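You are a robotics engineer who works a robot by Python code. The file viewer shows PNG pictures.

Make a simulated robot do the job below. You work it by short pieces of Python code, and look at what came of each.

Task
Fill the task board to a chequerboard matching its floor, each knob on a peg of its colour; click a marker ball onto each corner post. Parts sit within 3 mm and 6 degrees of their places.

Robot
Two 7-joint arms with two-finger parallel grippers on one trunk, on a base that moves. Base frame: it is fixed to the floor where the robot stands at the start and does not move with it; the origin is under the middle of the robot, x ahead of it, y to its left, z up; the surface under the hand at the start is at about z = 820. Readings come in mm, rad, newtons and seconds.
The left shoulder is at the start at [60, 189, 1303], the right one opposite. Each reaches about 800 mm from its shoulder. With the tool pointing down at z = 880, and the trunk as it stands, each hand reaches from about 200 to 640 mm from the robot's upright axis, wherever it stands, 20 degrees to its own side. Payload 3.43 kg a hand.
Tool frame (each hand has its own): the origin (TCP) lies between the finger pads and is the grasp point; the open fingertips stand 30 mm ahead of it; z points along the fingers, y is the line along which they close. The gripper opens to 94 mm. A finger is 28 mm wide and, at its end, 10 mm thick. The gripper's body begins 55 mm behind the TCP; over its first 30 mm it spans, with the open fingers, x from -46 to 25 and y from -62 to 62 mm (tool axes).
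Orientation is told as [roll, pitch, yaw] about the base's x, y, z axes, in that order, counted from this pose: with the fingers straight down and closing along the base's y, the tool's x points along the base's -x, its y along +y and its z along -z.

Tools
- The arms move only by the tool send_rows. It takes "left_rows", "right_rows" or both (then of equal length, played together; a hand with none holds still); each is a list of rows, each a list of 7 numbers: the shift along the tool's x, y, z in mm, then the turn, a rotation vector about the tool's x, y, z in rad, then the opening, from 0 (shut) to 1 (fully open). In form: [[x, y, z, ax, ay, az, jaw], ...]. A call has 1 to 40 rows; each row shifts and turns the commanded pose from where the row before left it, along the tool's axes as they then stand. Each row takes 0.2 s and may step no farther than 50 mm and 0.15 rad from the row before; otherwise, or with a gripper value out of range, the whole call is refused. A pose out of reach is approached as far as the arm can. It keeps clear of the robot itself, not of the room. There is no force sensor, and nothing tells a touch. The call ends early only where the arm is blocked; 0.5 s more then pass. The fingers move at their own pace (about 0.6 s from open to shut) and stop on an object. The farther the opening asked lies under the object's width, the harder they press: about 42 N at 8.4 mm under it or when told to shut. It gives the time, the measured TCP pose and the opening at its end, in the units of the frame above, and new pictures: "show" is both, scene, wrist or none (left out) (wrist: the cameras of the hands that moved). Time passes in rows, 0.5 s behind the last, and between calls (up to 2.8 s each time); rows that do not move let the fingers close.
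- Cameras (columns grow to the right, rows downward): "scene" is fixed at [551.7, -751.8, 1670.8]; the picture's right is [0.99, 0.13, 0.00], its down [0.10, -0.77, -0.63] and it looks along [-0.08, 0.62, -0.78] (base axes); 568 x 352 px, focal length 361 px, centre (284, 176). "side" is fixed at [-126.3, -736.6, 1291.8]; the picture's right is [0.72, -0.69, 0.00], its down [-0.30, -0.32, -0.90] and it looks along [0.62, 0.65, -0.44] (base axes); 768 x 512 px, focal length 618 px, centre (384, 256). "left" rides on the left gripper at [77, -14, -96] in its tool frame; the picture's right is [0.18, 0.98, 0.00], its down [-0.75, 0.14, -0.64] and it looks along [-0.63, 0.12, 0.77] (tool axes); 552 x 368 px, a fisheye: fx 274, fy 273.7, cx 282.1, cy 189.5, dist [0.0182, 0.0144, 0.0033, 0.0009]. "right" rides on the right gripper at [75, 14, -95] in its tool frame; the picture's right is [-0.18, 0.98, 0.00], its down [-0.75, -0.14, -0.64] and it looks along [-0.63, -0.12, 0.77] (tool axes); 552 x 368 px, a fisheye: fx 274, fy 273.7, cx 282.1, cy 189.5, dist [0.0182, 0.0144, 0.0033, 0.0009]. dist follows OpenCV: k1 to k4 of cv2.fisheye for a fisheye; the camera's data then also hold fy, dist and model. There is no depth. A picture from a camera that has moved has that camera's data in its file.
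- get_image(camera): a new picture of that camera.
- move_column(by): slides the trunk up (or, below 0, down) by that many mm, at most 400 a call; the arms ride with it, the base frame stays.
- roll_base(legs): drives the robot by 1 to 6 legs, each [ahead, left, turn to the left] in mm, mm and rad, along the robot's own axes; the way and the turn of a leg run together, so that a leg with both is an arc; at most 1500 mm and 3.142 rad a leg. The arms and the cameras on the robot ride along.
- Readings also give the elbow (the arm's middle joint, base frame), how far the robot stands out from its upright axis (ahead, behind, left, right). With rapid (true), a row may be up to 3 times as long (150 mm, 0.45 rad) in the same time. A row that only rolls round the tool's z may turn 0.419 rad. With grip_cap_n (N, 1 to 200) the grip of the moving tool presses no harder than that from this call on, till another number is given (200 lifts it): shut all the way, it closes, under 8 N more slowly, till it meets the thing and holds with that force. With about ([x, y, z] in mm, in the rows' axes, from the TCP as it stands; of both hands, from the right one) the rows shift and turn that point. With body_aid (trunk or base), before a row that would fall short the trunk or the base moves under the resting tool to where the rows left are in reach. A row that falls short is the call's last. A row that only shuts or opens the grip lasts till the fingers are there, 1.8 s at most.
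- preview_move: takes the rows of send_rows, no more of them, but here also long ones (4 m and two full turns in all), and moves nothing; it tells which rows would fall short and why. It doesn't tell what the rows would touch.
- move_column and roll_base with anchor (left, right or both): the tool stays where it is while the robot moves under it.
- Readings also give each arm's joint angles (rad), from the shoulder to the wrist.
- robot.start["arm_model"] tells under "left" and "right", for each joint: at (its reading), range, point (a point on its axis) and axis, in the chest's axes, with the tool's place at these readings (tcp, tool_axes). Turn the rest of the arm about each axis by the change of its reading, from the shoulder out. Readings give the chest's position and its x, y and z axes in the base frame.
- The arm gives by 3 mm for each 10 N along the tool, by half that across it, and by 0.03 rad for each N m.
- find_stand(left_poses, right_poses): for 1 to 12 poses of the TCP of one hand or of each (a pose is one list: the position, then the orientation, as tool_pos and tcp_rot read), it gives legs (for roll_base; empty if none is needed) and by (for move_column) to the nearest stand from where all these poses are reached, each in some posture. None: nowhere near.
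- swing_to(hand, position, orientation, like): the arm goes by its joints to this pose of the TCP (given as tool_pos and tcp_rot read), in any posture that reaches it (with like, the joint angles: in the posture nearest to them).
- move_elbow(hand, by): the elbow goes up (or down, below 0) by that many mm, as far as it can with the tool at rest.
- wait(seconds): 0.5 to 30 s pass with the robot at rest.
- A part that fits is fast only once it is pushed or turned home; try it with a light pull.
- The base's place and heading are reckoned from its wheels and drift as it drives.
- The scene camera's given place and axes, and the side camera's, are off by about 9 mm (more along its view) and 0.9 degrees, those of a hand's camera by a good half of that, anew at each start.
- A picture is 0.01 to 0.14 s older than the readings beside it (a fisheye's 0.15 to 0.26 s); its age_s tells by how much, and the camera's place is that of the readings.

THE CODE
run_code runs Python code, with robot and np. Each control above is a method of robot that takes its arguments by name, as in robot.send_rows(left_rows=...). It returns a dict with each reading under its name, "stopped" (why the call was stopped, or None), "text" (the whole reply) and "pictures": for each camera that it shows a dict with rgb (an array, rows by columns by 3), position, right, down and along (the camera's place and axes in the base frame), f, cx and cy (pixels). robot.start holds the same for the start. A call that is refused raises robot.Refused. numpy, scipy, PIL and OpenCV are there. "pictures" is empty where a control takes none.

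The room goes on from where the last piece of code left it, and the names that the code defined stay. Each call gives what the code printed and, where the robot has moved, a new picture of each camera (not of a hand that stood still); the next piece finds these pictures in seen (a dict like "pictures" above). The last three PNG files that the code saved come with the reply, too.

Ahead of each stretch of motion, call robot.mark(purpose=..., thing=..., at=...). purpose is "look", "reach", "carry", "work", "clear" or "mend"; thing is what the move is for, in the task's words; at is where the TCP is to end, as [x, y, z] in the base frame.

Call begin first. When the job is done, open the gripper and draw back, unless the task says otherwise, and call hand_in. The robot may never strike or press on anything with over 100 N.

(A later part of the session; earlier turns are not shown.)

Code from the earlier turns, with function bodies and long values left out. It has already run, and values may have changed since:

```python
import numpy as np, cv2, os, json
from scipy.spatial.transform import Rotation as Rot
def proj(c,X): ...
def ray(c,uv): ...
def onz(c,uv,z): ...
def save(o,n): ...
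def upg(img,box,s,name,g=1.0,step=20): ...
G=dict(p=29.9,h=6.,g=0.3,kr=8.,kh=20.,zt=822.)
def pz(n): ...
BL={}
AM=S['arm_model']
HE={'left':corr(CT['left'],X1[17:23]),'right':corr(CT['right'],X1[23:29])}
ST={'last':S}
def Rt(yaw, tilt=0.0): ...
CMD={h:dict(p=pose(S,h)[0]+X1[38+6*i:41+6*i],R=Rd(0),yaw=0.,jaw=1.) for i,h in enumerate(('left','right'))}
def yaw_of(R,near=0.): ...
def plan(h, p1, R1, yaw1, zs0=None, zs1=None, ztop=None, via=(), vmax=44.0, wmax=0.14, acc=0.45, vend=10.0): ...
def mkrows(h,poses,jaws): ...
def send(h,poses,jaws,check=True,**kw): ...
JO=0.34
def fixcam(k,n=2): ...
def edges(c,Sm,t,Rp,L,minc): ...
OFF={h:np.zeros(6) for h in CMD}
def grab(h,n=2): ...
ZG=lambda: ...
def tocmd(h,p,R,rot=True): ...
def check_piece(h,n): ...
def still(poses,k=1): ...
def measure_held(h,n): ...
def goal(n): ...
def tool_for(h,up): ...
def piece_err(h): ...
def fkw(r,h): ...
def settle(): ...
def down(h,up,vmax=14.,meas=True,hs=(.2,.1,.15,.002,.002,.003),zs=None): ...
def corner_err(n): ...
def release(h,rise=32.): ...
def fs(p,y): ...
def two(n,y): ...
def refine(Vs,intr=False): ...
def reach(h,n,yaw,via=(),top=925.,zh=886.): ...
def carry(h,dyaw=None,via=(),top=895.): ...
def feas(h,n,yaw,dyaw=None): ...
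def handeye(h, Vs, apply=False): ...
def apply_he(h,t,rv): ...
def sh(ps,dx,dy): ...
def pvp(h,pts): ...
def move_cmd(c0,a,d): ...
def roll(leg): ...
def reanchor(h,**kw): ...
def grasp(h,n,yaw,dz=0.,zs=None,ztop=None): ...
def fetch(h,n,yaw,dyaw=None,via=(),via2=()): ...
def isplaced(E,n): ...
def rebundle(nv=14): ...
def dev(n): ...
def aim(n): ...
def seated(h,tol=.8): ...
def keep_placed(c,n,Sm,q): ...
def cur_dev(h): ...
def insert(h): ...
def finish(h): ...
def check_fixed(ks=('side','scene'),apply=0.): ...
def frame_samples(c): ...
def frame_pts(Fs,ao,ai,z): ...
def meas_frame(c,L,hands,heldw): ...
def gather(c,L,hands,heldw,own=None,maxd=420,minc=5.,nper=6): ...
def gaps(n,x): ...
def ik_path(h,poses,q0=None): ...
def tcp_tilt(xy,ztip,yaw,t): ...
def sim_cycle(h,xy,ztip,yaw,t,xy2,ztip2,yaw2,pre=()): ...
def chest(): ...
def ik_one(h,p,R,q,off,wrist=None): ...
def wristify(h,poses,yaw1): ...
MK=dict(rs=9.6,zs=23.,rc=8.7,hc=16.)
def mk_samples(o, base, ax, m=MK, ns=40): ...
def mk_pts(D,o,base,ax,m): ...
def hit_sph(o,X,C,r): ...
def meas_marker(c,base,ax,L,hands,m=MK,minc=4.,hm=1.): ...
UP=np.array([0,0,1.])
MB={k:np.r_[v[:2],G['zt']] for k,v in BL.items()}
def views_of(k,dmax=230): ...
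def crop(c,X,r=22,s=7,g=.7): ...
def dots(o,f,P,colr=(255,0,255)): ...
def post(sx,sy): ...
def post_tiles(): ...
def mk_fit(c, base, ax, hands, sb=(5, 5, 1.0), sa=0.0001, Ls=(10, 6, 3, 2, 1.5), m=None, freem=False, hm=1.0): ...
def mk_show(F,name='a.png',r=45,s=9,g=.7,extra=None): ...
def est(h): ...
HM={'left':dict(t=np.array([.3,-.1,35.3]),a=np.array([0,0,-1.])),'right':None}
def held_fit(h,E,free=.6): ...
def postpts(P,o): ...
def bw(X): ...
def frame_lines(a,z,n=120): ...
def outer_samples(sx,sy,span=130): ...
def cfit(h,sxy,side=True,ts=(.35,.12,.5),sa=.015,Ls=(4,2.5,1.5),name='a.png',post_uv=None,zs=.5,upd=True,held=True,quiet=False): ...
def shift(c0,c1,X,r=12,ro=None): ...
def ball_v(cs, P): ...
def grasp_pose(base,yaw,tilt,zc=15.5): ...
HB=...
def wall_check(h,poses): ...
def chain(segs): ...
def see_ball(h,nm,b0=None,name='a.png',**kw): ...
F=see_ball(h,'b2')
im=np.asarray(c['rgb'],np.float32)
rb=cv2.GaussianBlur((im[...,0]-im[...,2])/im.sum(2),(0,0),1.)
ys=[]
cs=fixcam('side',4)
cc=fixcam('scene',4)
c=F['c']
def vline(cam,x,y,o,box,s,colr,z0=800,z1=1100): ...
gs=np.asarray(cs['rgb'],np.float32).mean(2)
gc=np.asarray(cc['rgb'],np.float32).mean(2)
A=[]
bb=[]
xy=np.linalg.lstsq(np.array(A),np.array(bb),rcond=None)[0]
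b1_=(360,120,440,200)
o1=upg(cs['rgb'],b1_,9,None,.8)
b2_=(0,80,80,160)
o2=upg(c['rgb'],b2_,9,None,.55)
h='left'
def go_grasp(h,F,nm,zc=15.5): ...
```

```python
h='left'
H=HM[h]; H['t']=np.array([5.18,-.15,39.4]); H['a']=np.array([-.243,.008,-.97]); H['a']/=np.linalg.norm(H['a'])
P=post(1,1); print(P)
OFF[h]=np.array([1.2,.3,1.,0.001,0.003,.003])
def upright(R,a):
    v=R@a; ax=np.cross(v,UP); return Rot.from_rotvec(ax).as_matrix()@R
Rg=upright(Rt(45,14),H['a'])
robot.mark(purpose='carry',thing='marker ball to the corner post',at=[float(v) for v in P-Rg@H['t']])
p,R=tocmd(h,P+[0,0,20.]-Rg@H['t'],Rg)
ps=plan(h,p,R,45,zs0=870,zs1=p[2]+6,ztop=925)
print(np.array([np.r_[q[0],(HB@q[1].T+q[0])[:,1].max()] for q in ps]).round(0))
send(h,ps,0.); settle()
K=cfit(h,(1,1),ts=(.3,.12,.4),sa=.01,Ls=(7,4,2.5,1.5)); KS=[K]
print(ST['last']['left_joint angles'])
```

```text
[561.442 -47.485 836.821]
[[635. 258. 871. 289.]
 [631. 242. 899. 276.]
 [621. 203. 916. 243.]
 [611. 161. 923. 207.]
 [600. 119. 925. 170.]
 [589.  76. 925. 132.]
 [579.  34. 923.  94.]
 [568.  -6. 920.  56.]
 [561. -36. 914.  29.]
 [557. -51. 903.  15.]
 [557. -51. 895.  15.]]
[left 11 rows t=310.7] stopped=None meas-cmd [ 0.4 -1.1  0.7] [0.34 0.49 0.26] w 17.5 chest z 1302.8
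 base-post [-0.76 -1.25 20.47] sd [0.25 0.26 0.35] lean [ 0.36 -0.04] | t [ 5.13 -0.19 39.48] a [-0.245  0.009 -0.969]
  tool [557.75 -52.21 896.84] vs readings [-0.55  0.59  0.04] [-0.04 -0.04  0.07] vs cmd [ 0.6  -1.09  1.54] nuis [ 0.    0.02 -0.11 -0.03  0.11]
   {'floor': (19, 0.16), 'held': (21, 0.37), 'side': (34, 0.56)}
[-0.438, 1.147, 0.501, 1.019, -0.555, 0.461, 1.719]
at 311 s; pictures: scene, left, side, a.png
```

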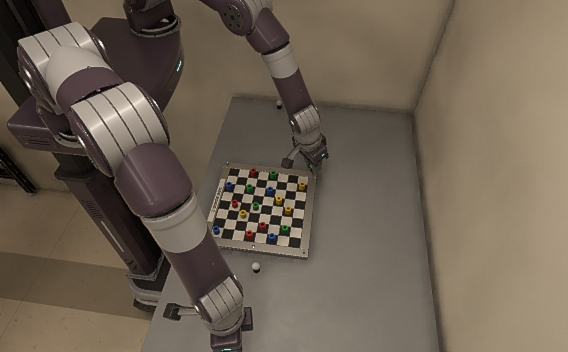

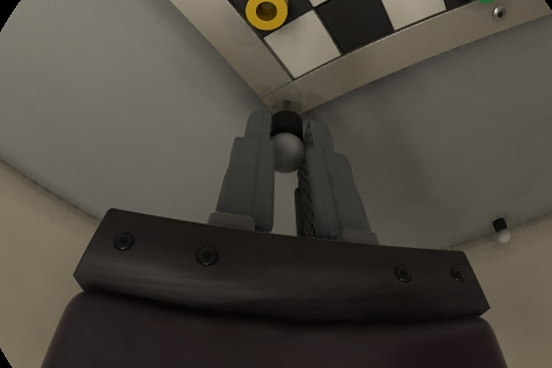

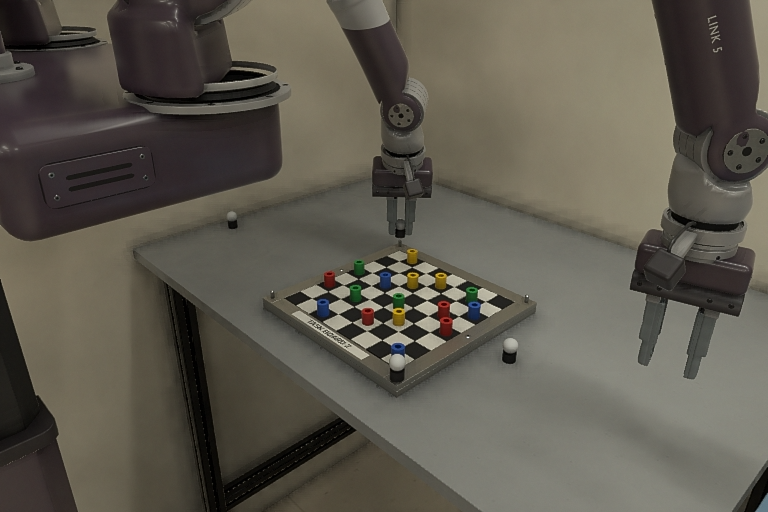

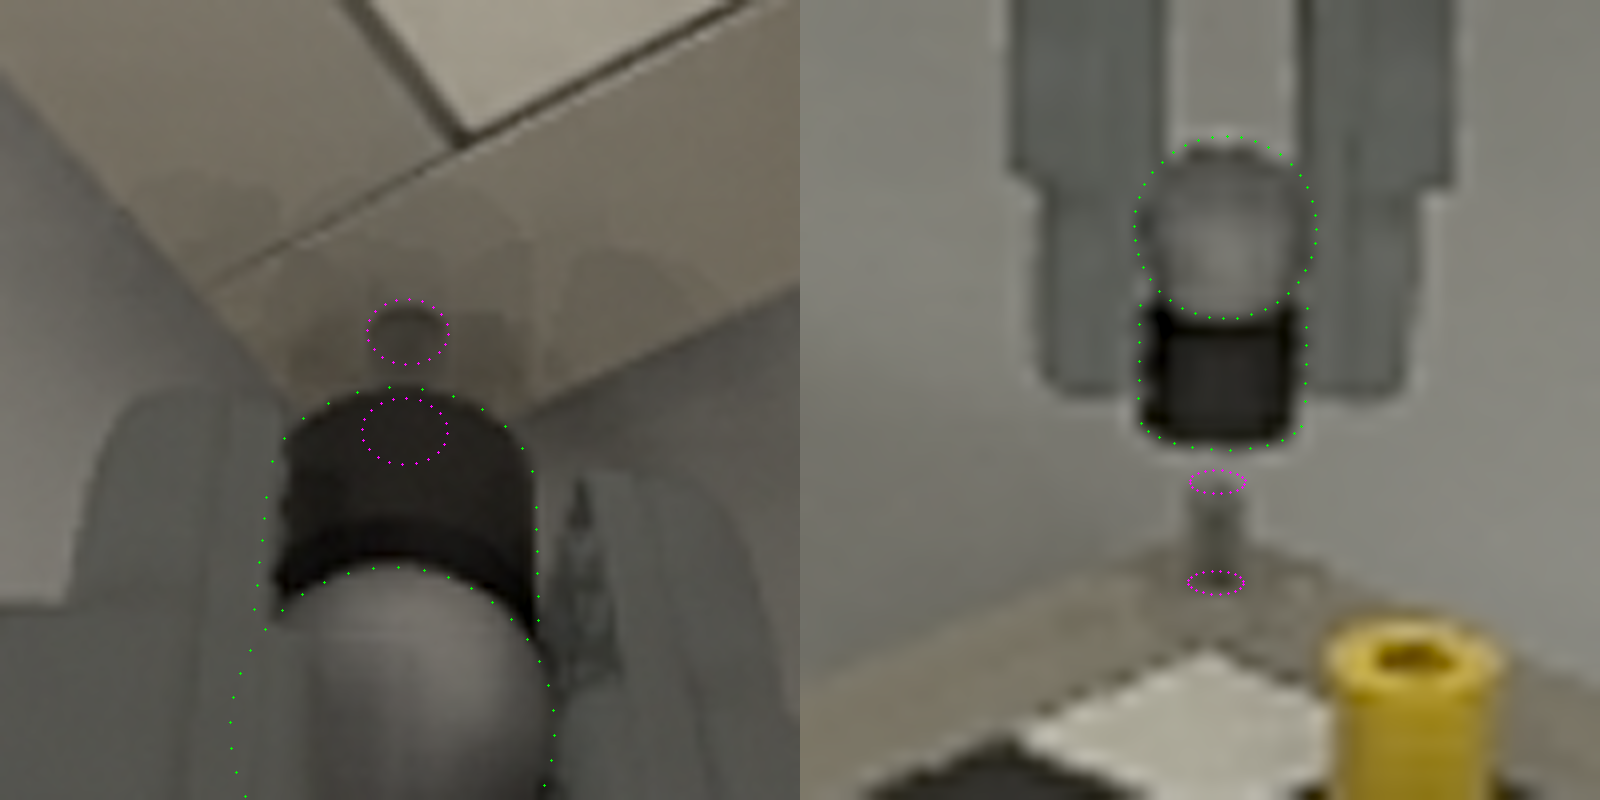

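```python
h='left'
def slide_on(h,K,sxy,zend=4.):
    HM[h]['t']=K['t']; HM[h]['a']=K['a']
    robot.mark(purpose='work',thing='marker ball onto the corner post',at=[float(v) for v in K['P']-K['R']@K['t']])
    c0=CMD[h]['p'].copy(); R=CMD[h]['R']; d=K['P']-K['b']; z0=-d[2]
    zz=[z for z in(z0-2.,15.,12.5,9.5,6.5) if z<=z0-2.]+[zend]
    send(h,[(c0+[d[0],d[1],z-z0],R) for z in zz],0.); settle()
    K1=cfit(h,sxy,ts=(.3,.15,.5),sa=.02); print('BALL',ball_v(K1['cs'],K1['P'])); return K1
K=slide_on(h,K,(1,1)); KS.append(K)
```

```text
[left 6 rows t=312.7] stopped=None meas-cmd [ 1.2  0.9 -0. ] [0.38 0.61 0.34] w 17.5 chest z 1302.1
 base-post [0.46 0.23 3.53] sd [0.19 0.23 0.32] lean [0.9  0.42] | t [ 5.46 -0.22 39.45] a [-0.257  0.009 -0.966]
  tool [559.21 -50.52 879.95] vs readings [-0.39 -1.22  0.25] [ 0.02  0.01 -0.01] vs cmd [ 1.31 -0.65  1.12] nuis [-0.   -0.1  -0.14 -0.18  0.01]
   {'YT4': (5, 0.55), 'GT4': (5, 0.51), 'floor': (18, 0.15), 'held': (21, 0.28), 'side': (35, 0.69)}
BALL (np.float64(4.88), np.float64(0.08))
at 313 s; pictures: scene, left, side, a.png
```

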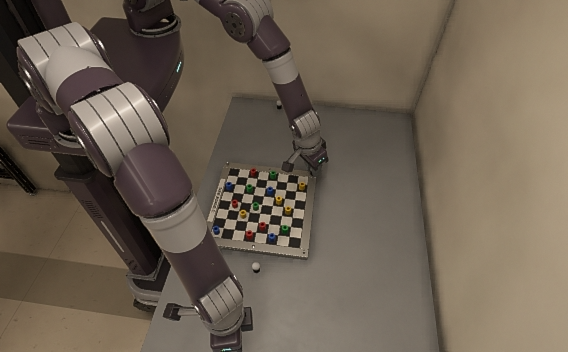

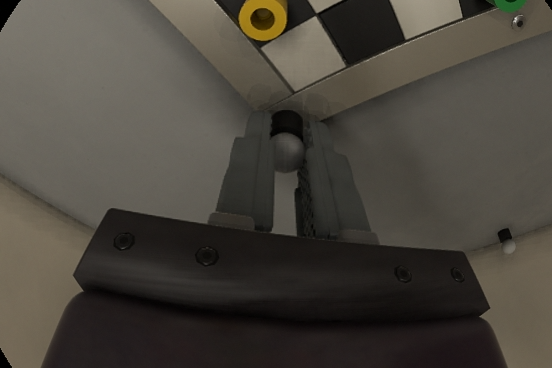

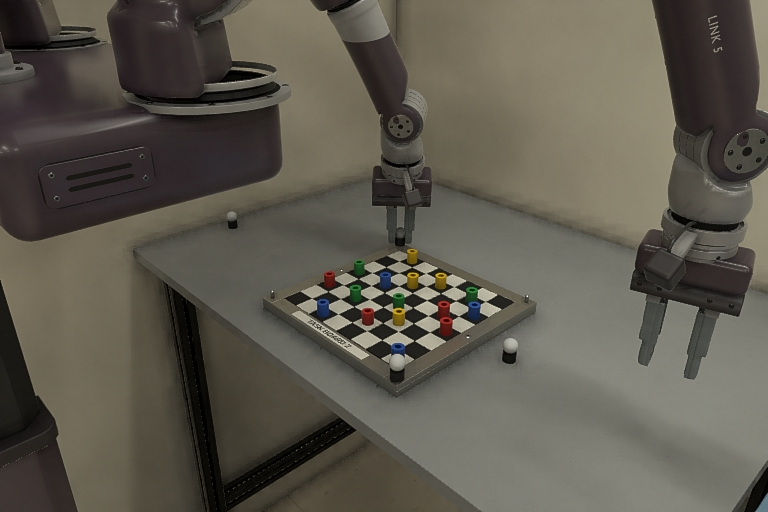

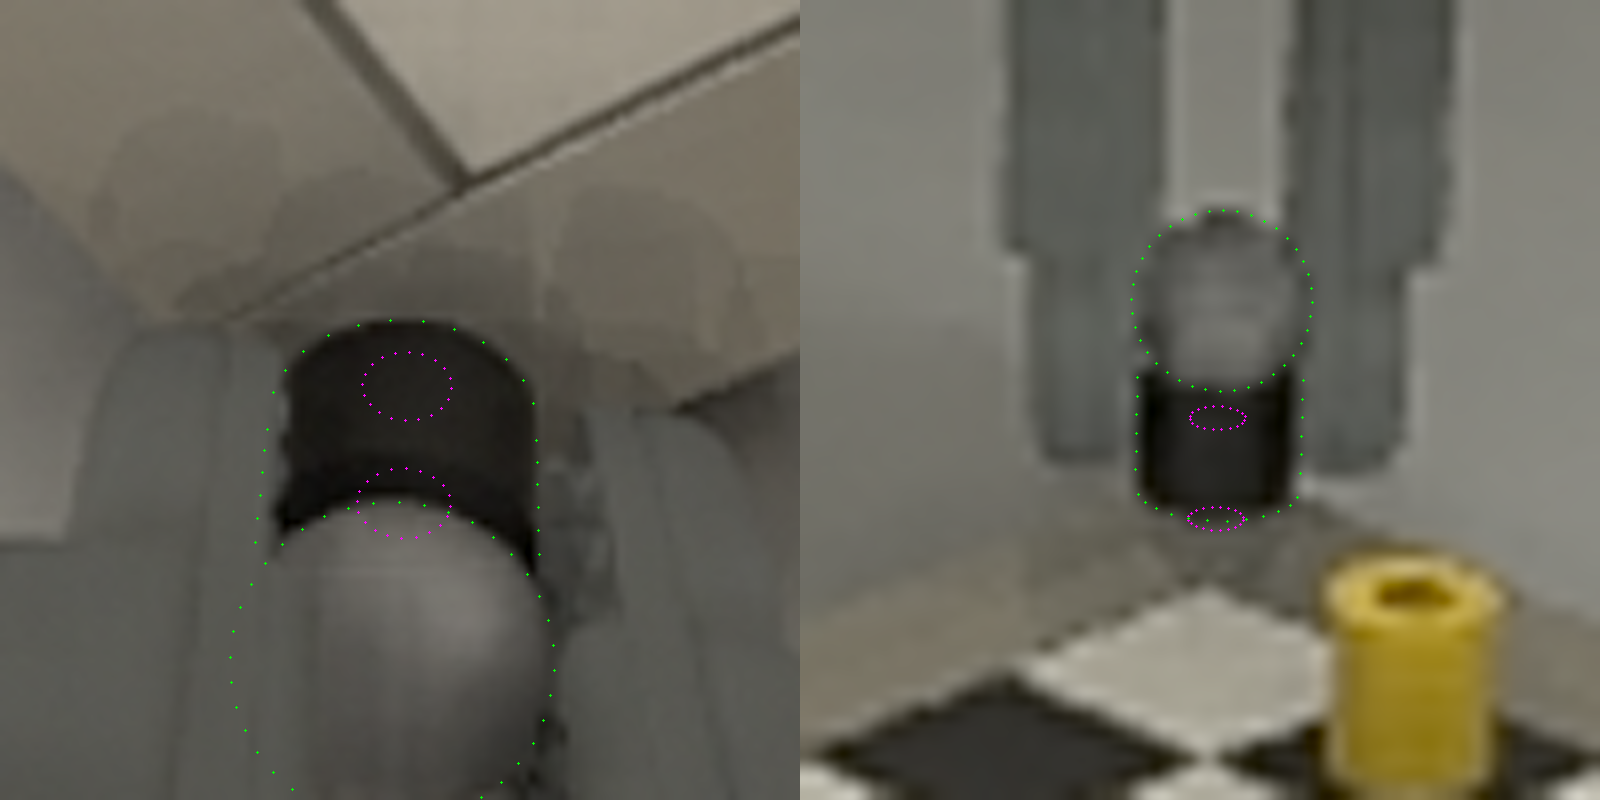

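```python
h='left'
def press(h,K,sxy,depth=12.3):
    HM[h]['t']=K['t']; HM[h]['a']=K['a']
    c0=CMD[h]['p'].copy(); R=CMD[h]['R']; d=K['P']+[0,0,.3]-K['b']; d[:2]*=.8
    u=-K['R'].T@UP; g=K['R']@(u*[.5,.5,1.]); g/=-g[2]      # direction of the arm's give under an upright force
    g[:2]*=.7; seat=c0+d
    send(h,[(seat+g*s,R) for s in(-.3,3.5,7.3,10.3,depth)],0.); settle()
    K1=cfit(h,sxy,ts=(.4,.15,1.5),sa=.02,zs=1.,upd=False,Ls=(6,4,2.5,1.5)); K1['seat']=seat; K1['g']=g; K1['free']=K['p']-K['cmd']
    print('BALL',ball_v(K1['cs'],K1['P']),'give',(K1['p']-K1['cmd']-K1['free']).round(2)); return K1
K=press(h,K,(1,1)); KS.append(K); Kp=K
```

```text
[left 5 rows t=314.4] stopped=None meas-cmd [ 1.3 -0.3 15.2] [ 0.27 -0.14  0.3 ] w 17.5 chest z 1303.2
 base-post [ 0.27 -0.49  0.89] sd [0.23 0.27 0.39] lean [0.59 1.22] | t [ 5.49 -0.18 39.28] a [-0.27   0.015 -0.963]
  tool [558.67 -51.19 877.12] vs readings [-1.63 -1.09 -1.98] [0.05 0.04 0.01] vs cmd [ 0.46 -1.92 13.82] nuis [ 0.    0.02 -0.18 -0.07 -0.01]
   {'YT4': (6, 0.55), 'GT4': (7, 0.59), 'floor': (18, 0.22), 'held': (21, 0.39), 'side': (37, 0.45)}
BALL (np.float64(1.41), np.float64(-0.13)) give [-0.85 -1.27 12.7 ]
at 315 s; pictures: scene, side, a.png
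```

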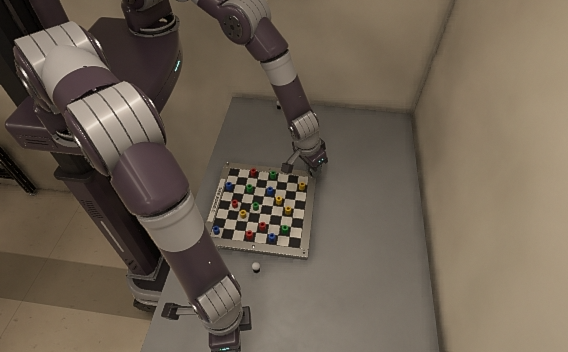

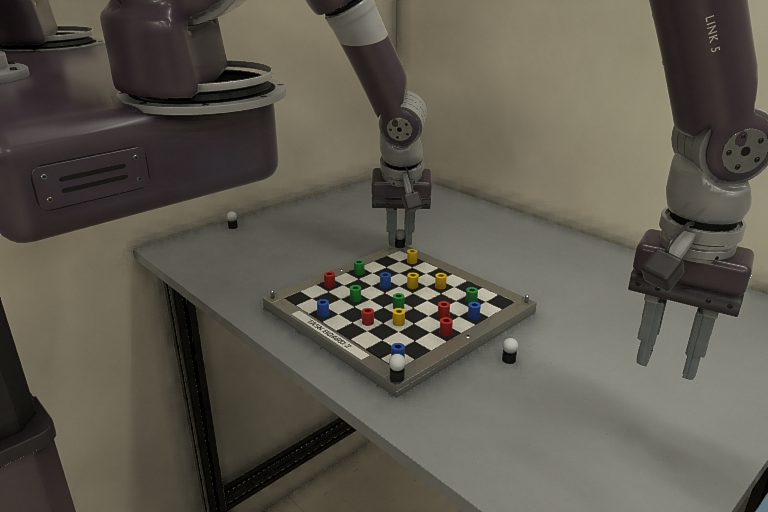

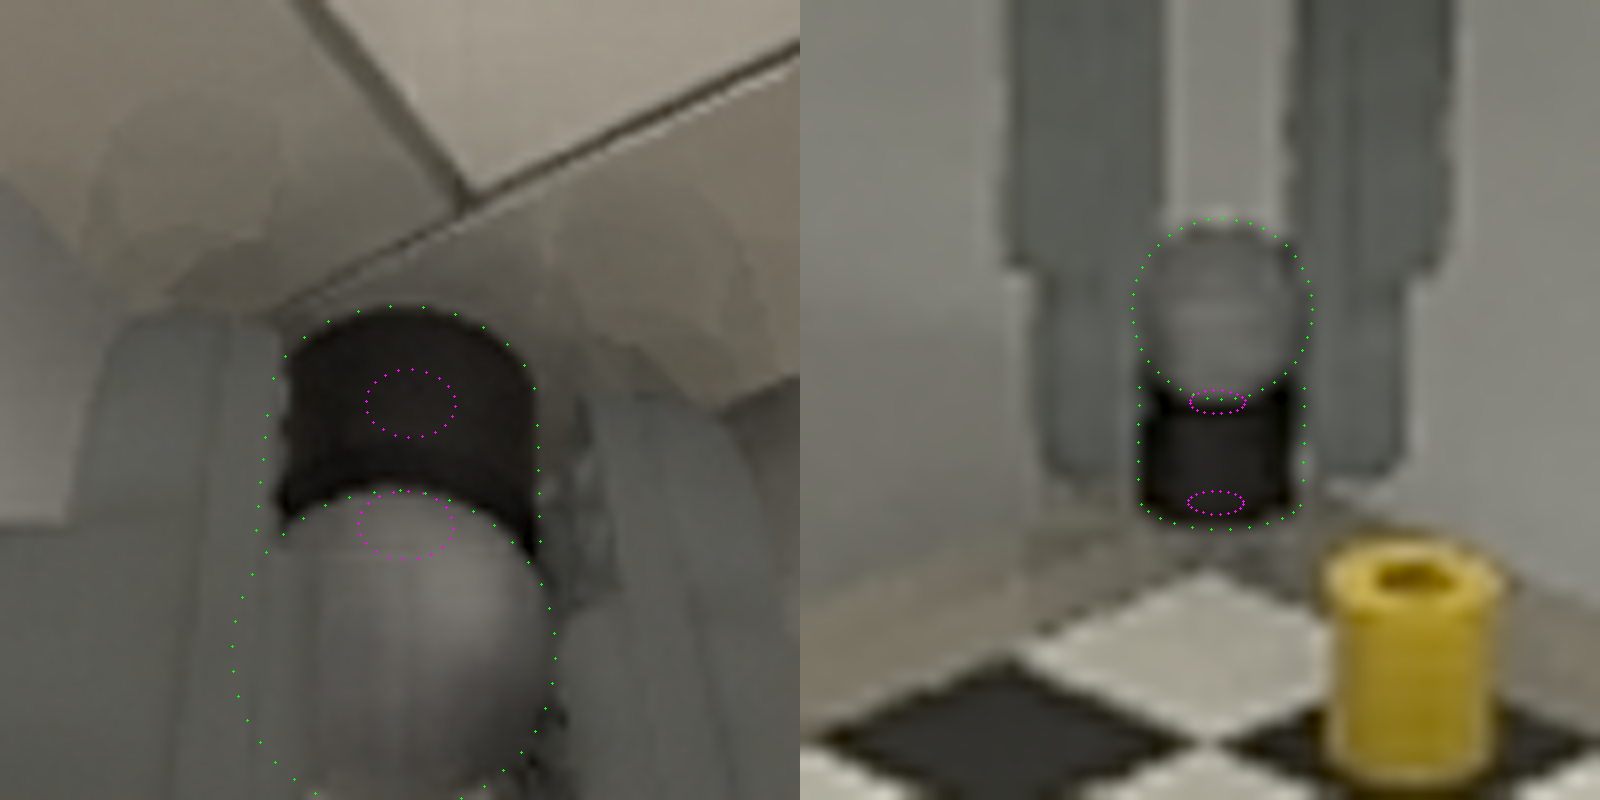

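```python
h='left'
def pull(h,Kp,sxy):
    HM[h]['t']=Kp['t']; HM[h]['a']=Kp['a']; P=Kp['P']
    robot.mark(purpose='work',thing='marker ball (light pull to check the click)',at=[float(v) for v in Kp['p']+[0,0,4.]])
    R=CMD[h]['R']; g=Kp['g']; s0=Kp['seat'].copy(); s0[2]=min(s0[2]+.3,Kp['p'][2]-Kp['free'][2])
    send(h,[(s0+g*s,R) for s in(7,2.7,1.)],0.)
    send(h,[(s0+g*1.,R)]*2,0.,grip_cap_n=1); settle()
    K0=cfit(h,sxy,ts=(.4,.15,1.),sa=.02,zs=.8,upd=False,name=None); b0=ball_v(K0['cs'],P); print('BALL before',b0,'w',ST['last'][h+'_grip_width'])
    HM[h]['t']=K0['t']
    send(h,[(s0+[0,0,z],R) for z in(-.2,.6,1.4,2.3,3.2,4.1,5.)],0.); settle()
    HM[h]['t']=K0['t']-K0['a']*2
    K1=cfit(h,sxy,ts=(1.,.15,3.),sa=.02,zs=.8,upd=False,Ls=(8,5,2.5,1.5)); b1=ball_v(K1['cs'],P)
    print('BALL after',b1,'hand rose',(K1['p'][2]-K0['p'][2]).round(2),'ball rose',(K1['b'][2]-K0['b'][2]).round(2),'slide in pads',((K0['t']-K1['t'])@K0['a']).round(2),'w',ST['last'][h+'_grip_width'])
    HM[h]['t']=K1['t']
    save(np.hstack([crop(k['cs'],P+[0,0,18],20,14)[0] for k in(K0,K1)]),'b.png')
    return K0,K1
K0,K=pull(h,Kp,(1,1)); KS+=[K0,K]
```

```text
[left 3 rows t=315.8] stopped=None meas-cmd [2.  0.6 3.4] [0.03 0.1  0.36] w 17.8 chest z 1303.3
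[left 2 rows t=316.7] stopped=None meas-cmd [1.8 0.6 3.4] [-0.17 -0.02  0.19] w 19.1 chest z 1303.6
 base-post [ 0.12 -0.39  0.79] sd [0.21 0.26 0.36] lean [0.88 1.32] | t [ 5.24 -0.18 39.47] a [-0.267  0.008 -0.964]
  tool [558.38 -50.93 877.19] vs readings [-1.62 -1.13 -1.91] [0.05 0.02 0.03] vs cmd [ 0.79 -0.94  2.28] nuis [-0.    0.16 -0.24 -0.07  0.02]
   {'YT4': (6, 0.7), 'GT4': (7, 0.48), 'floor': (18, 0.17), 'held': (28, 0.25), 'side': (35, 0.53)}
BALL before (np.float64(1.36), np.float64(-0.15)) w 19.1
[left 7 rows t=318.9] stopped=None meas-cmd [ 2.9  1.1 -2.5] [ 0.03 -0.06 -0.13] w 19.4 chest z 1303.0
 base-post [ 0.33 -0.12  0.39] sd [0.26 0.3  0.42] lean [0.62 0.75] | t [ 6.79 -0.24 42.12] a [-0.261  0.007 -0.965]
  tool [559.11 -50.2  879.72] vs readings [-1.99 -0.6   0.02] [ 0.05 -0.01  0.  ] vs cmd [ 1.57 -0.14 -1.18] nuis [-0.    0.14 -0.17 -0.2   0.06]
   {'YT4': (4, 0.51), 'GT4': (5, 0.52), 'floor': (18, 0.23), 'held': (29, 0.5), 'side': (35, 0.53)}
BALL after (np.float64(1.23), np.float64(-0.37)) hand rose 2.53 ball rose -0.4 slide in pads 2.97 w 19.3
at 319 s; pictures: scene, side, a.png, b.png
```

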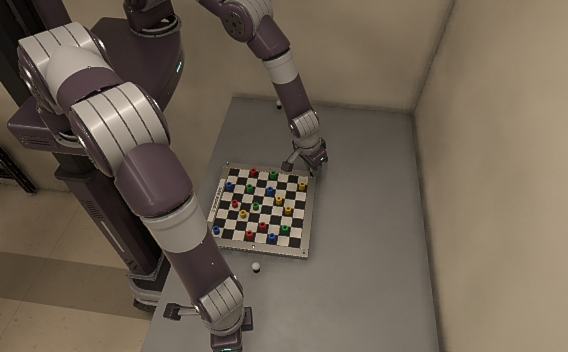

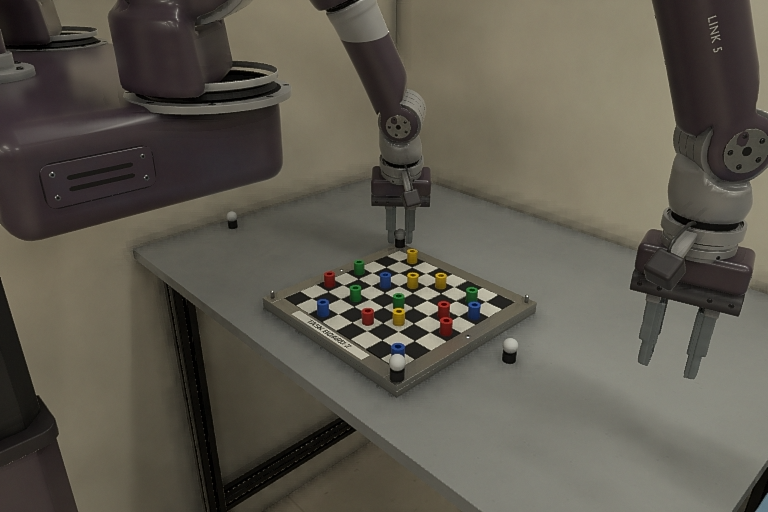

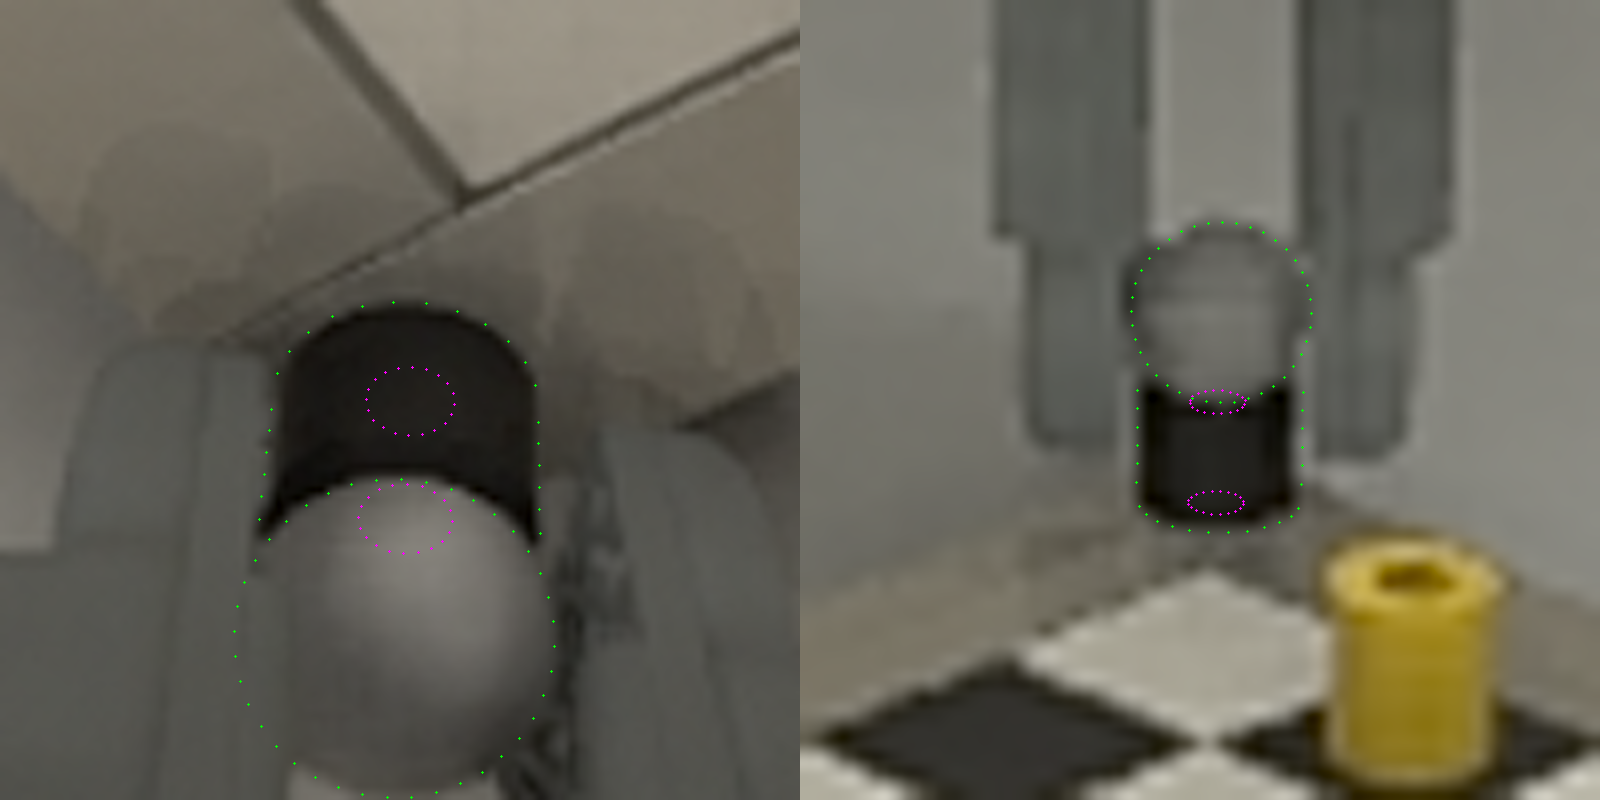

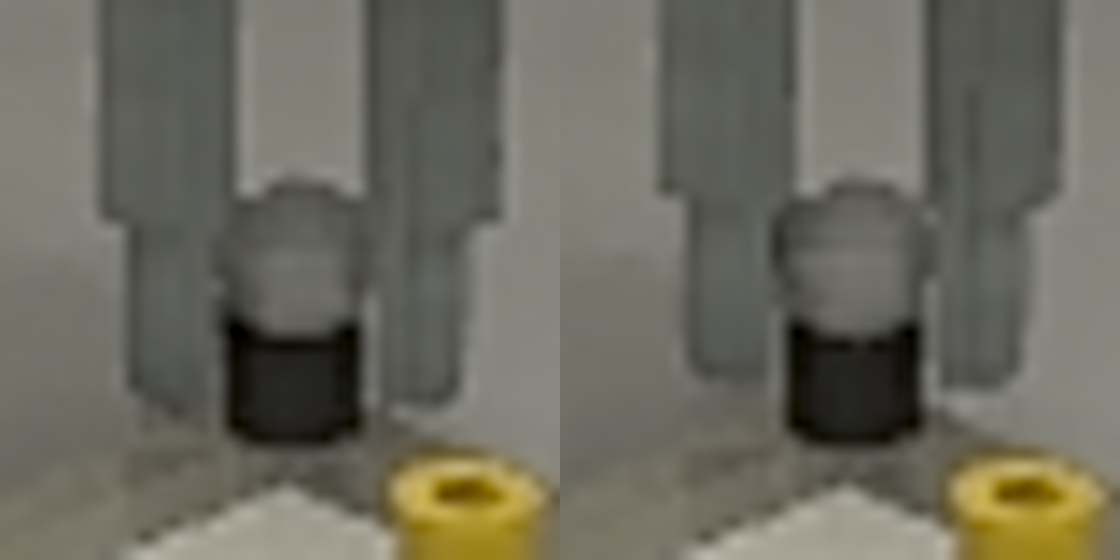

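```python
h='left'
BL['b2']=P+[0,0,22.5]
robot.mark(purpose='clear',thing='marker ball on the corner post',at=[559.,-50.,918.])
send(h,[(CMD[h]['p'],CMD[h]['R'])],JO)
assert ST['last'][h+'_grip_width']>28
HM[h]=None
p3,R3=grasp_pose(MB['b1'],90,14)
robot.mark(purpose='reach',thing='marker ball',at=[float(v) for v in p3])
OFF[h]=np.array([1.,-.5,.8,0.001,0.003,.003])
p,R=tocmd(h,p3-44*R3[:,2],R3)
ps=plan(h,p,R,90,zs0=917,ztop=928,via=[(490,110,928)])
out=ik_path(h,ps)
for (pp,RR),(q,pts,e) in zip(ps,out): print(pp.round(0),round(yaw_of(RR)),'ymax',(HB@RR.T+pp)[:,1].max().round(0),'el',pts[3].round(0),q.round(2),round(e,3))
assert max(o_[1][3][1] for o_ in out)<215
send(h,ps,JO,grip_cap_n=200); settle()
print(ST['last']['left_joint angles'],ST['last']['left_elbow'])
F=see_ball(h,'b1')
cs=fixcam('side',4); print('balls',ball_v(cs,post(-1,-1)),ball_v(cs,post(1,1)))
```

```text
[left 1 rows t=320.0] stopped=None meas-cmd [2.1 0.3 0.2] [ 0.15 -0.02  0.25] w 32.1 chest z 1302.6
[558. -50. 894.] 45 ymax 16.0 el [ 384.  -23. 1318.] [-0.43  1.15  0.5   1.02 -0.56  0.44  1.72] 0.0
[556. -46. 922.] 45 ymax 20.0 el [ 382.  -20. 1346.] [-0.43  1.06  0.51  1.11 -0.56  0.45  1.72] 0.0
[540.  -8. 927.] 51 ymax 55.0 el [ 386.   -2. 1365.] [-0.36  0.99  0.51  1.26 -0.68  0.38  1.88] 0.0
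[524.  30. 928.] 57 ymax 90.0 el [ 390.   19. 1376.] [-0.29  0.95  0.51  1.38 -0.82  0.32  2.06] 0.0
[507.  68. 928.] 62 ymax 124.0 el [ 393.   42. 1383.] [-0.21  0.92  0.52  1.47 -1.    0.28  2.27] 0.0
[490. 106. 928.] 68 ymax 158.0 el [ 395.   68. 1389.] [-0.12  0.9   0.53  1.56 -1.21  0.25  2.49] 0.0
[471. 143. 928.] 74 ymax 190.0 el [ 395.   96. 1392.] [-0.02  0.88  0.54  1.62 -1.43  0.24  2.72] 0.0
[451. 179. 928.] 79 ymax 221.0 el [ 393.  126. 1395.] [ 0.08  0.87  0.55  1.67 -1.63  0.23  2.93] 0.0
[433. 212. 926.] 84 ymax 250.0 el [ 387.  155. 1394.] [ 0.19  0.85  0.58  1.68 -1.77  0.24  3.  ] 0.049
[419. 236. 918.] 88 ymax 269.0 el [ 380.  176. 1387.] [ 0.26  0.84  0.65  1.64 -1.82  0.24  3.  ] 0.089
[414. 246. 905.] 90 ymax 278.0 el [ 376.  185. 1374.] [ 0.3   0.84  0.72  1.56 -1.83  0.24  3.  ] 0.088
[413. 247. 899.] 90 ymax 279.0 el [ 373.  185. 1367.] [ 0.3   0.84  0.77  1.51 -1.8   0.24  3.  ] 0.059
[left 12 rows t=323.4] stopped=None meas-cmd [2.9 0.4 2.5] [-0.08  0.23 -0.03] w 32.1 chest z 1304.9
[0.298, 0.602, 1.243, 1.114, -1.14, 0.255, 2.382] [333.7, 173.6, 1360.4]
 ball [415.14 262.68 820.3 ] sd [0.05 0.25 0.34] [40, 10, 12] 0.15 tool [ 4.24  1.35 83.08] sphere [-1.    1.39 61.75]
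balls (np.float64(0.78), np.float64(-0.02)) (np.float64(1.48), np.float64(-0.33))
at 324 s; pictures: scene, left, side, a.png
```

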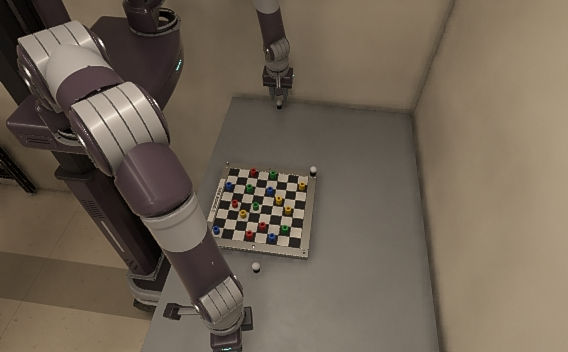

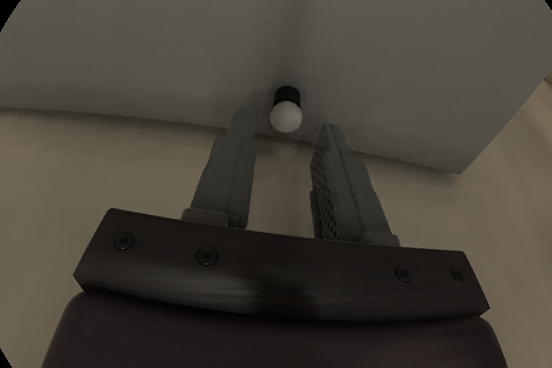

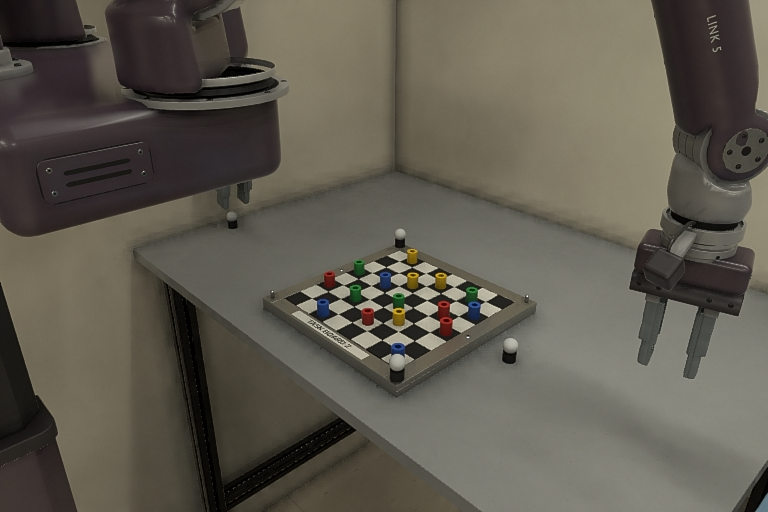

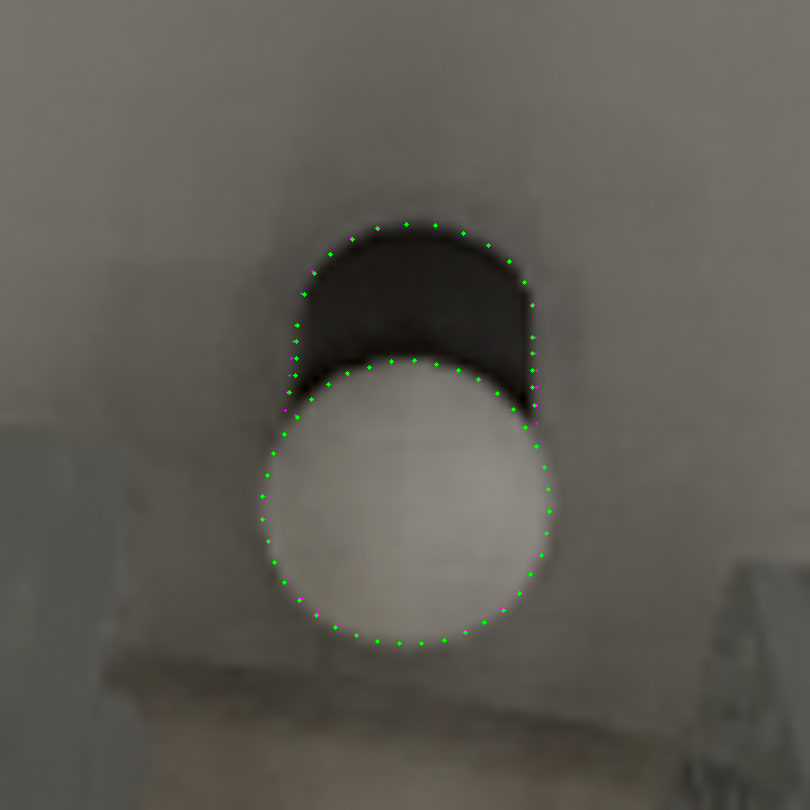

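```python
h='left'
F1=go_grasp(h,F,'b1',zc=16.)
if HM[h]:
    P=post(-1,1)
    for yw in(20,32,45):
        Rg=upright(Rt(yw,14),HM[h]['a0']); p,R=tocmd(h,P+[0,0,20.]-Rg@HM[h]['t'],Rg)
        ps=plan(h,p,R,yw,zs0=870,zs1=p[2]+6,ztop=925)+[(p-[0,0,20],R),(p-[0,0,33],R)]
        out=ik_path(h,ps); print(yw,robot.preview_move(left_rows=mkrows(h,ps,0.))['text'])
        for (pp,RR),(q,pts,e) in list(zip(ps,out))[1::2]: print('  ',pp.round(0),round(yaw_of(RR)),'ymax',(HB@RR.T+pp)[:,1].max().round(0),'el',pts[3].round(0),q.round(2),round(e,3))
```

```text
[left 4 rows t=325.1] stopped=None meas-cmd [1.2 1.4 2. ] [-0.08  0.23 -0.03] w 32.1 chest z 1304.9
 ball [413.99 262.57 820.65] sd [0.06 0.22 0.25] [28, 8, 12] 0.16 tool [ 6.02 -0.45 36.57] sphere [ 0.79 -0.41 15.24]
[left 1 rows t=326.2] stopped=None meas-cmd [1.2 1.  2.2] [ 0.04  0.23 -0.15] w 17.6 chest z 1304.9
 held [ 5.8  -0.22 36.58] [-0.237  0.008 -0.971] was [ 6.02 -0.45 36.57] [-0.238  0.002 -0.971] [10, 0, 9] w 17.6
20 left hand would fall short: row 14 (row 14: joint 3, 7 at its end (1 is at the shoulder); short by 10.0 mm and 0.017 rad; another posture of the arm reaches the last pose; with body_aid the robot looks for a place from which the rows are in reach)
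   [408. 249. 895.] 88 ymax 283.0 el [ 330.  175. 1355.] [ 0.31  0.6   1.27  1.11 -1.25  0.24  2.45] 0.0
   [383. 183. 920.] 73 ymax 232.0 el [ 323.  131. 1388.] [ 0.12  0.41  1.33  1.37 -1.87  0.23  3.  ] 0.003
   [357. 117. 925.] 57 ymax 177.0 el [ 289.   81. 1393.] [-0.13  0.2   1.57  1.35 -1.93  0.23  3.  ] 0.053
   [332.  51. 924.] 42 ymax 118.0 el [ 263.   33. 1394.] [-0.44  0.12  1.66  1.35 -1.95  0.24  3.  ] 0.12
   [307. -13. 918.] 28 ymax 56.0 el [ 237.  -12. 1388.] [-0.74  0.16  1.66  1.31 -1.9   0.24  3.  ] 0.113
   [295. -47. 900.] 20 ymax 22.0 el [ 224.  -35. 1369.] [-0.89  0.26  1.66  1.2  -1.86  0.24  3.  ] 0.089
   [294. -47. 873.] 20 ymax 22.0 el [ 229.  -40. 1344.] [-0.89  0.4   1.66  1.09 -1.96  0.25  3.  ] 0.186
32 every row is in reach
   [408. 249. 894.] 88 ymax 283.0 el [ 331.  175. 1354.] [ 0.31  0.6   1.27  1.1  -1.24  0.24  2.44] 0.0
   [381. 178. 921.] 74 ymax 225.0 el [ 323.  126. 1389.] [ 0.1   0.4   1.33  1.37 -1.82  0.23  3.  ] 0.006
   [351. 101. 925.] 60 ymax 159.0 el [ 286.   67. 1393.] [-0.21  0.19  1.58  1.34 -1.8   0.24  3.  ] 0.046
   [322.  24. 922.] 45 ymax 90.0 el [ 253.   11. 1391.] [-0.58  0.14  1.66  1.32 -1.68  0.24  3.  ] 0.041
   [299. -36. 911.] 34 ymax 33.0 el [ 227.  -28. 1379.] [-0.85  0.21  1.65  1.23 -1.52  0.24  2.96] 0.0
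   [295. -48. 893.] 32 ymax 22.0 el [ 225.  -38. 1361.] [-0.9   0.31  1.65  1.14 -1.54  0.24  2.99] 0.0
   [295. -48. 860.] 32 ymax 22.0 el [ 229.  -44. 1329.] [-0.9   0.48  1.66  0.98 -1.64  0.24  3.  ] 0.081
45 every row is in reach
   [408. 249. 894.] 88 ymax 282.0 el [ 331.  175. 1354.] [ 0.31  0.6   1.27  1.1  -1.23  0.24  2.44] 0.0
   [381. 178. 921.] 78 ymax 221.0 el [ 325.  125. 1389.] [ 0.1   0.41  1.32  1.37 -1.74  0.23  3.  ] 0.0
   [352. 101. 925.] 67 ymax 154.0 el [ 291.   64. 1393.] [-0.22  0.22  1.54  1.35 -1.67  0.24  3.  ] 0.04
   [322.  24. 922.] 55 ymax 85.0 el [ 257.    7. 1390.] [-0.59  0.18  1.62  1.31 -1.46  0.24  3.  ] 0.004
   [299. -37. 911.] 46 ymax 29.0 el [ 232.  -34. 1378.] [-0.85  0.26  1.6   1.22 -1.25  0.25  2.9 ] 0.0
   [295. -48. 893.] 45 ymax 18.0 el [ 229.  -44. 1360.] [-0.9   0.35  1.6   1.13 -1.25  0.25  2.93] 0.0
   [295. -48. 860.] 45 ymax 18.0 el [ 233.  -48. 1328.] [-0.9   0.51  1.62  0.98 -1.33  0.25  3.  ] 0.002
at 327 s; pictures: scene, left, side, a.png
```

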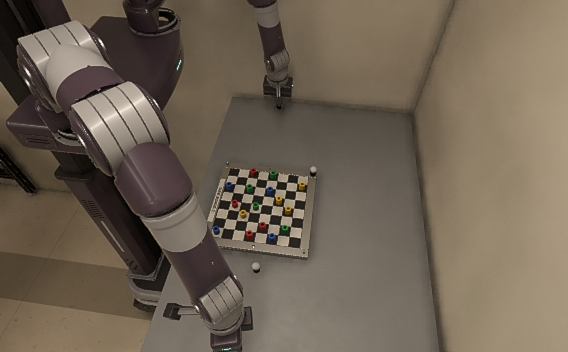

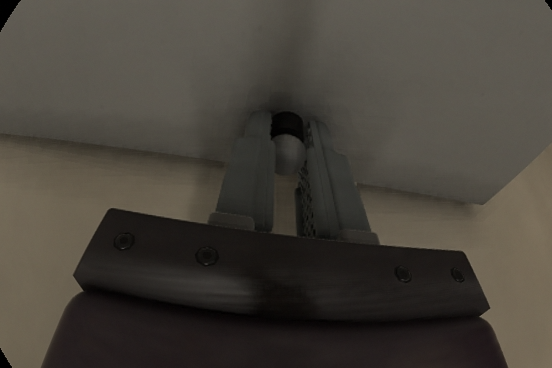

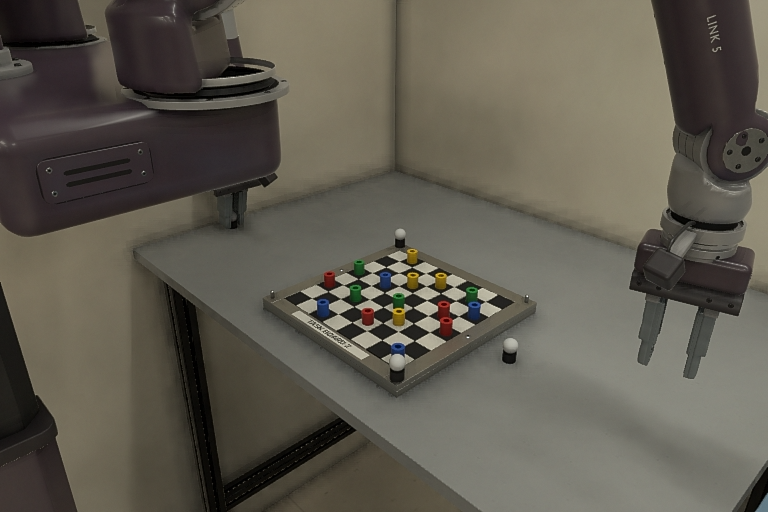

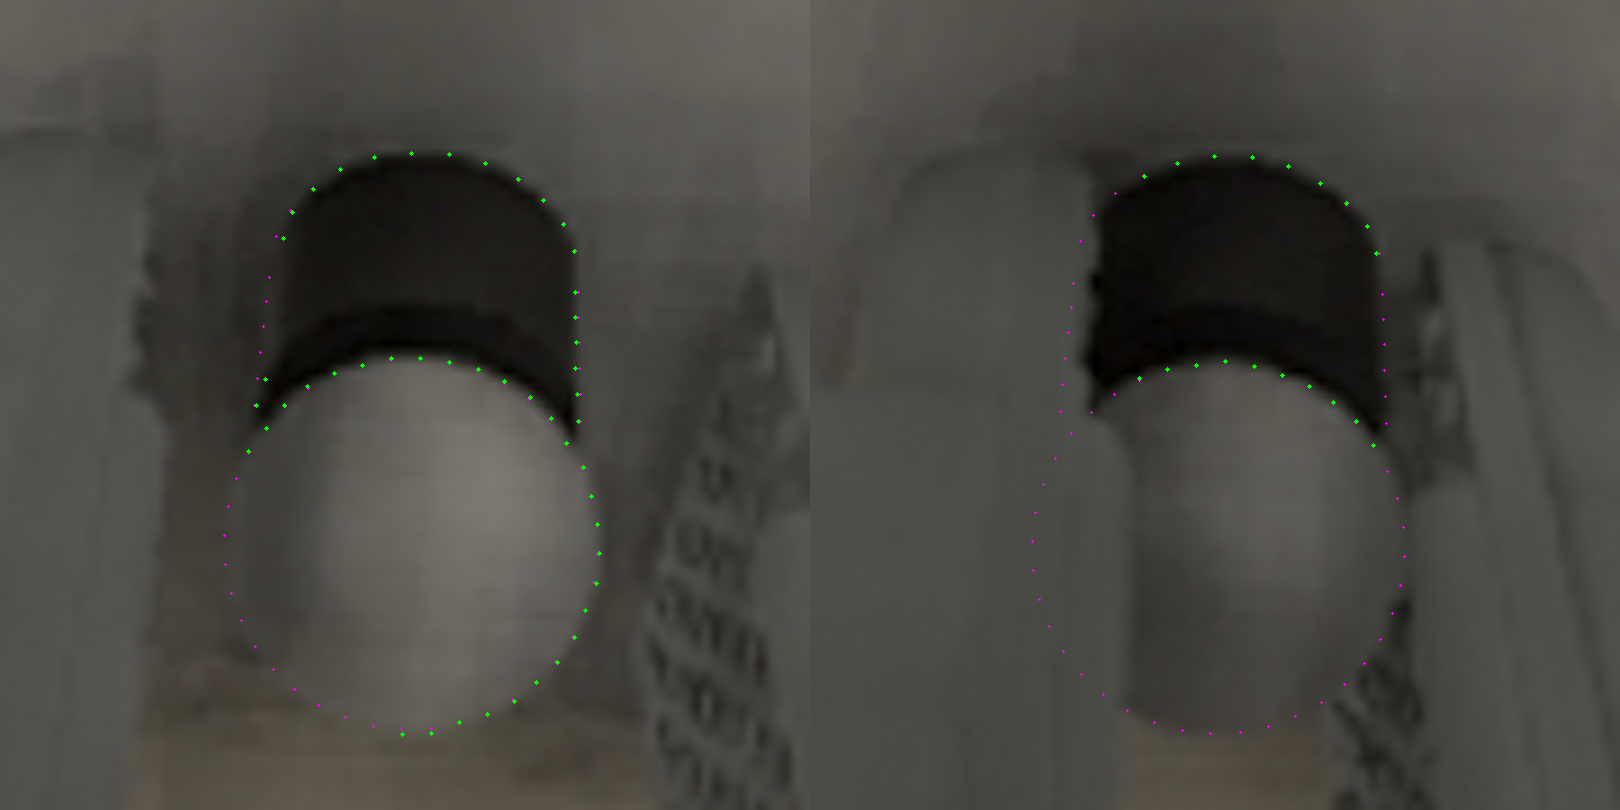

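```python
h='left'; P=post(-1,1)
print(AM[h]['range'])
for yw in(58,70,85,100):
    Rg=upright(Rt(yw,14),HM[h]['a0']); p,R=tocmd(h,P+[0,0,20.]-Rg@HM[h]['t'],Rg)
    ps=plan(h,p,R,yw,zs0=870,zs1=p[2]+6,ztop=920)+[(p-[0,0,20],R),(p-[0,0,33],R)]
    out=ik_path(h,ps); print(yw,robot.preview_move(left_rows=mkrows(h,ps,0.))['text'])
    for (pp,RR),(q,pts,e) in list(zip(ps,out))[3::2]: print('  ',pp.round(0),round(yaw_of(RR)),'el',pts[3].round(0),q.round(2),round(e,3))
```

```text
[[-2.25147, 2.25147], [-0.31416, 2.70526], [-0.45379, 1.65806], [0.03491, 2.56563], [-2.86234, 2.86234], [-2.00713, 0.95993], [-3.00197, 3.00197]]
58 every row is in reach
   [380. 176. 916.] 81 el [ 328.  123. 1384.] [ 0.09  0.44  1.31  1.35 -1.67  0.24  2.99] 0.0
   [352. 100. 920.] 73 el [ 296.   62. 1388.] [-0.22  0.27  1.52  1.33 -1.54  0.24  3.  ] 0.037
   [323.  24. 918.] 65 el [ 265.    3. 1386.] [-0.58  0.24  1.57  1.29 -1.29  0.25  3.  ] 0.002
   [300. -36. 909.] 59 el [ 238.  -38. 1375.] [-0.84  0.31  1.56  1.2  -1.02  0.27  2.88] 0.0
   [296. -49. 893.] 58 el [ 235.  -48. 1359.] [-0.89  0.39  1.56  1.12 -1.    0.27  2.89] 0.0
   [296. -49. 860.] 58 el [ 239.  -52. 1327.] [-0.89  0.55  1.56  0.98 -1.07  0.26  2.96] 0.0
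70 every row is in reach
   [381. 176. 916.] 84 el [ 328.  123. 1384.] [ 0.09  0.44  1.31  1.34 -1.58  0.24  2.96] 0.0
   [352. 100. 920.] 79 el [ 301.   61. 1388.] [-0.22  0.3   1.48  1.34 -1.43  0.24  3.  ] 0.035
   [323.  23. 918.] 75 el [ 272.    1. 1386.] [-0.57  0.28  1.52  1.3  -1.14  0.25  3.  ] 0.0
   [301. -36. 909.] 71 el [ 246.  -41. 1375.] [-0.82  0.35  1.5   1.21 -0.84  0.29  2.89] 0.0
   [296. -49. 893.] 70 el [ 242.  -51. 1359.] [-0.87  0.43  1.5   1.12 -0.81  0.29  2.89] 0.0
   [296. -49. 860.] 70 el [ 246.  -55. 1327.] [-0.87  0.58  1.5   0.99 -0.87  0.28  2.95] 0.0
85 every row is in reach
   [381. 176. 916.] 88 el [ 329.  123. 1383.] [ 0.08  0.45  1.3   1.33 -1.47  0.24  2.92] 0.0
   [352. 100. 920.] 87 el [ 308.   60. 1388.] [-0.22  0.34  1.43  1.35 -1.3   0.25  3.  ] 0.033
   [324.  23. 918.] 86 el [ 281.   -1. 1386.] [-0.56  0.33  1.45  1.31 -0.95  0.26  3.  ] 0.0
   [302. -37. 909.] 85 el [ 255.  -43. 1374.] [-0.8   0.39  1.44  1.21 -0.64  0.31  2.91] 0.0
   [297. -49. 893.] 85 el [ 252.  -53. 1358.] [-0.84  0.47  1.44  1.13 -0.61  0.31  2.92] 0.0
   [297. -49. 860.] 85 el [ 256.  -57. 1326.] [-0.84  0.62  1.44  1.   -0.65  0.3   2.96] 0.0
100 every row is in reach
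   [381. 176. 916.] 93 el [ 330.  122. 1383.] [ 0.08  0.46  1.3   1.32 -1.35  0.25  2.88] 0.0
   [353. 100. 920.] 95 el [ 315.   60. 1388.] [-0.21  0.38  1.37  1.36 -1.17  0.25  3.  ] 0.032
   [325.  23. 918.] 97 el [ 289.   -1. 1385.] [-0.53  0.37  1.4   1.32 -0.78  0.27  3.  ] 0.002
   [302. -37. 909.] 99 el [ 265.  -42. 1374.] [-0.76  0.43  1.39  1.22 -0.47  0.33  2.95] 0.0
   [298. -49. 893.] 100 el [ 262.  -52. 1357.] [-0.8   0.51  1.39  1.14 -0.43  0.33  2.96] 0.0
   [298. -49. 860.] 100 el [ 266.  -56. 1326.] [-0.8   0.66  1.39  1.02 -0.45  0.31  2.99] 0.0
at 327 s; pictures: scene, side
```

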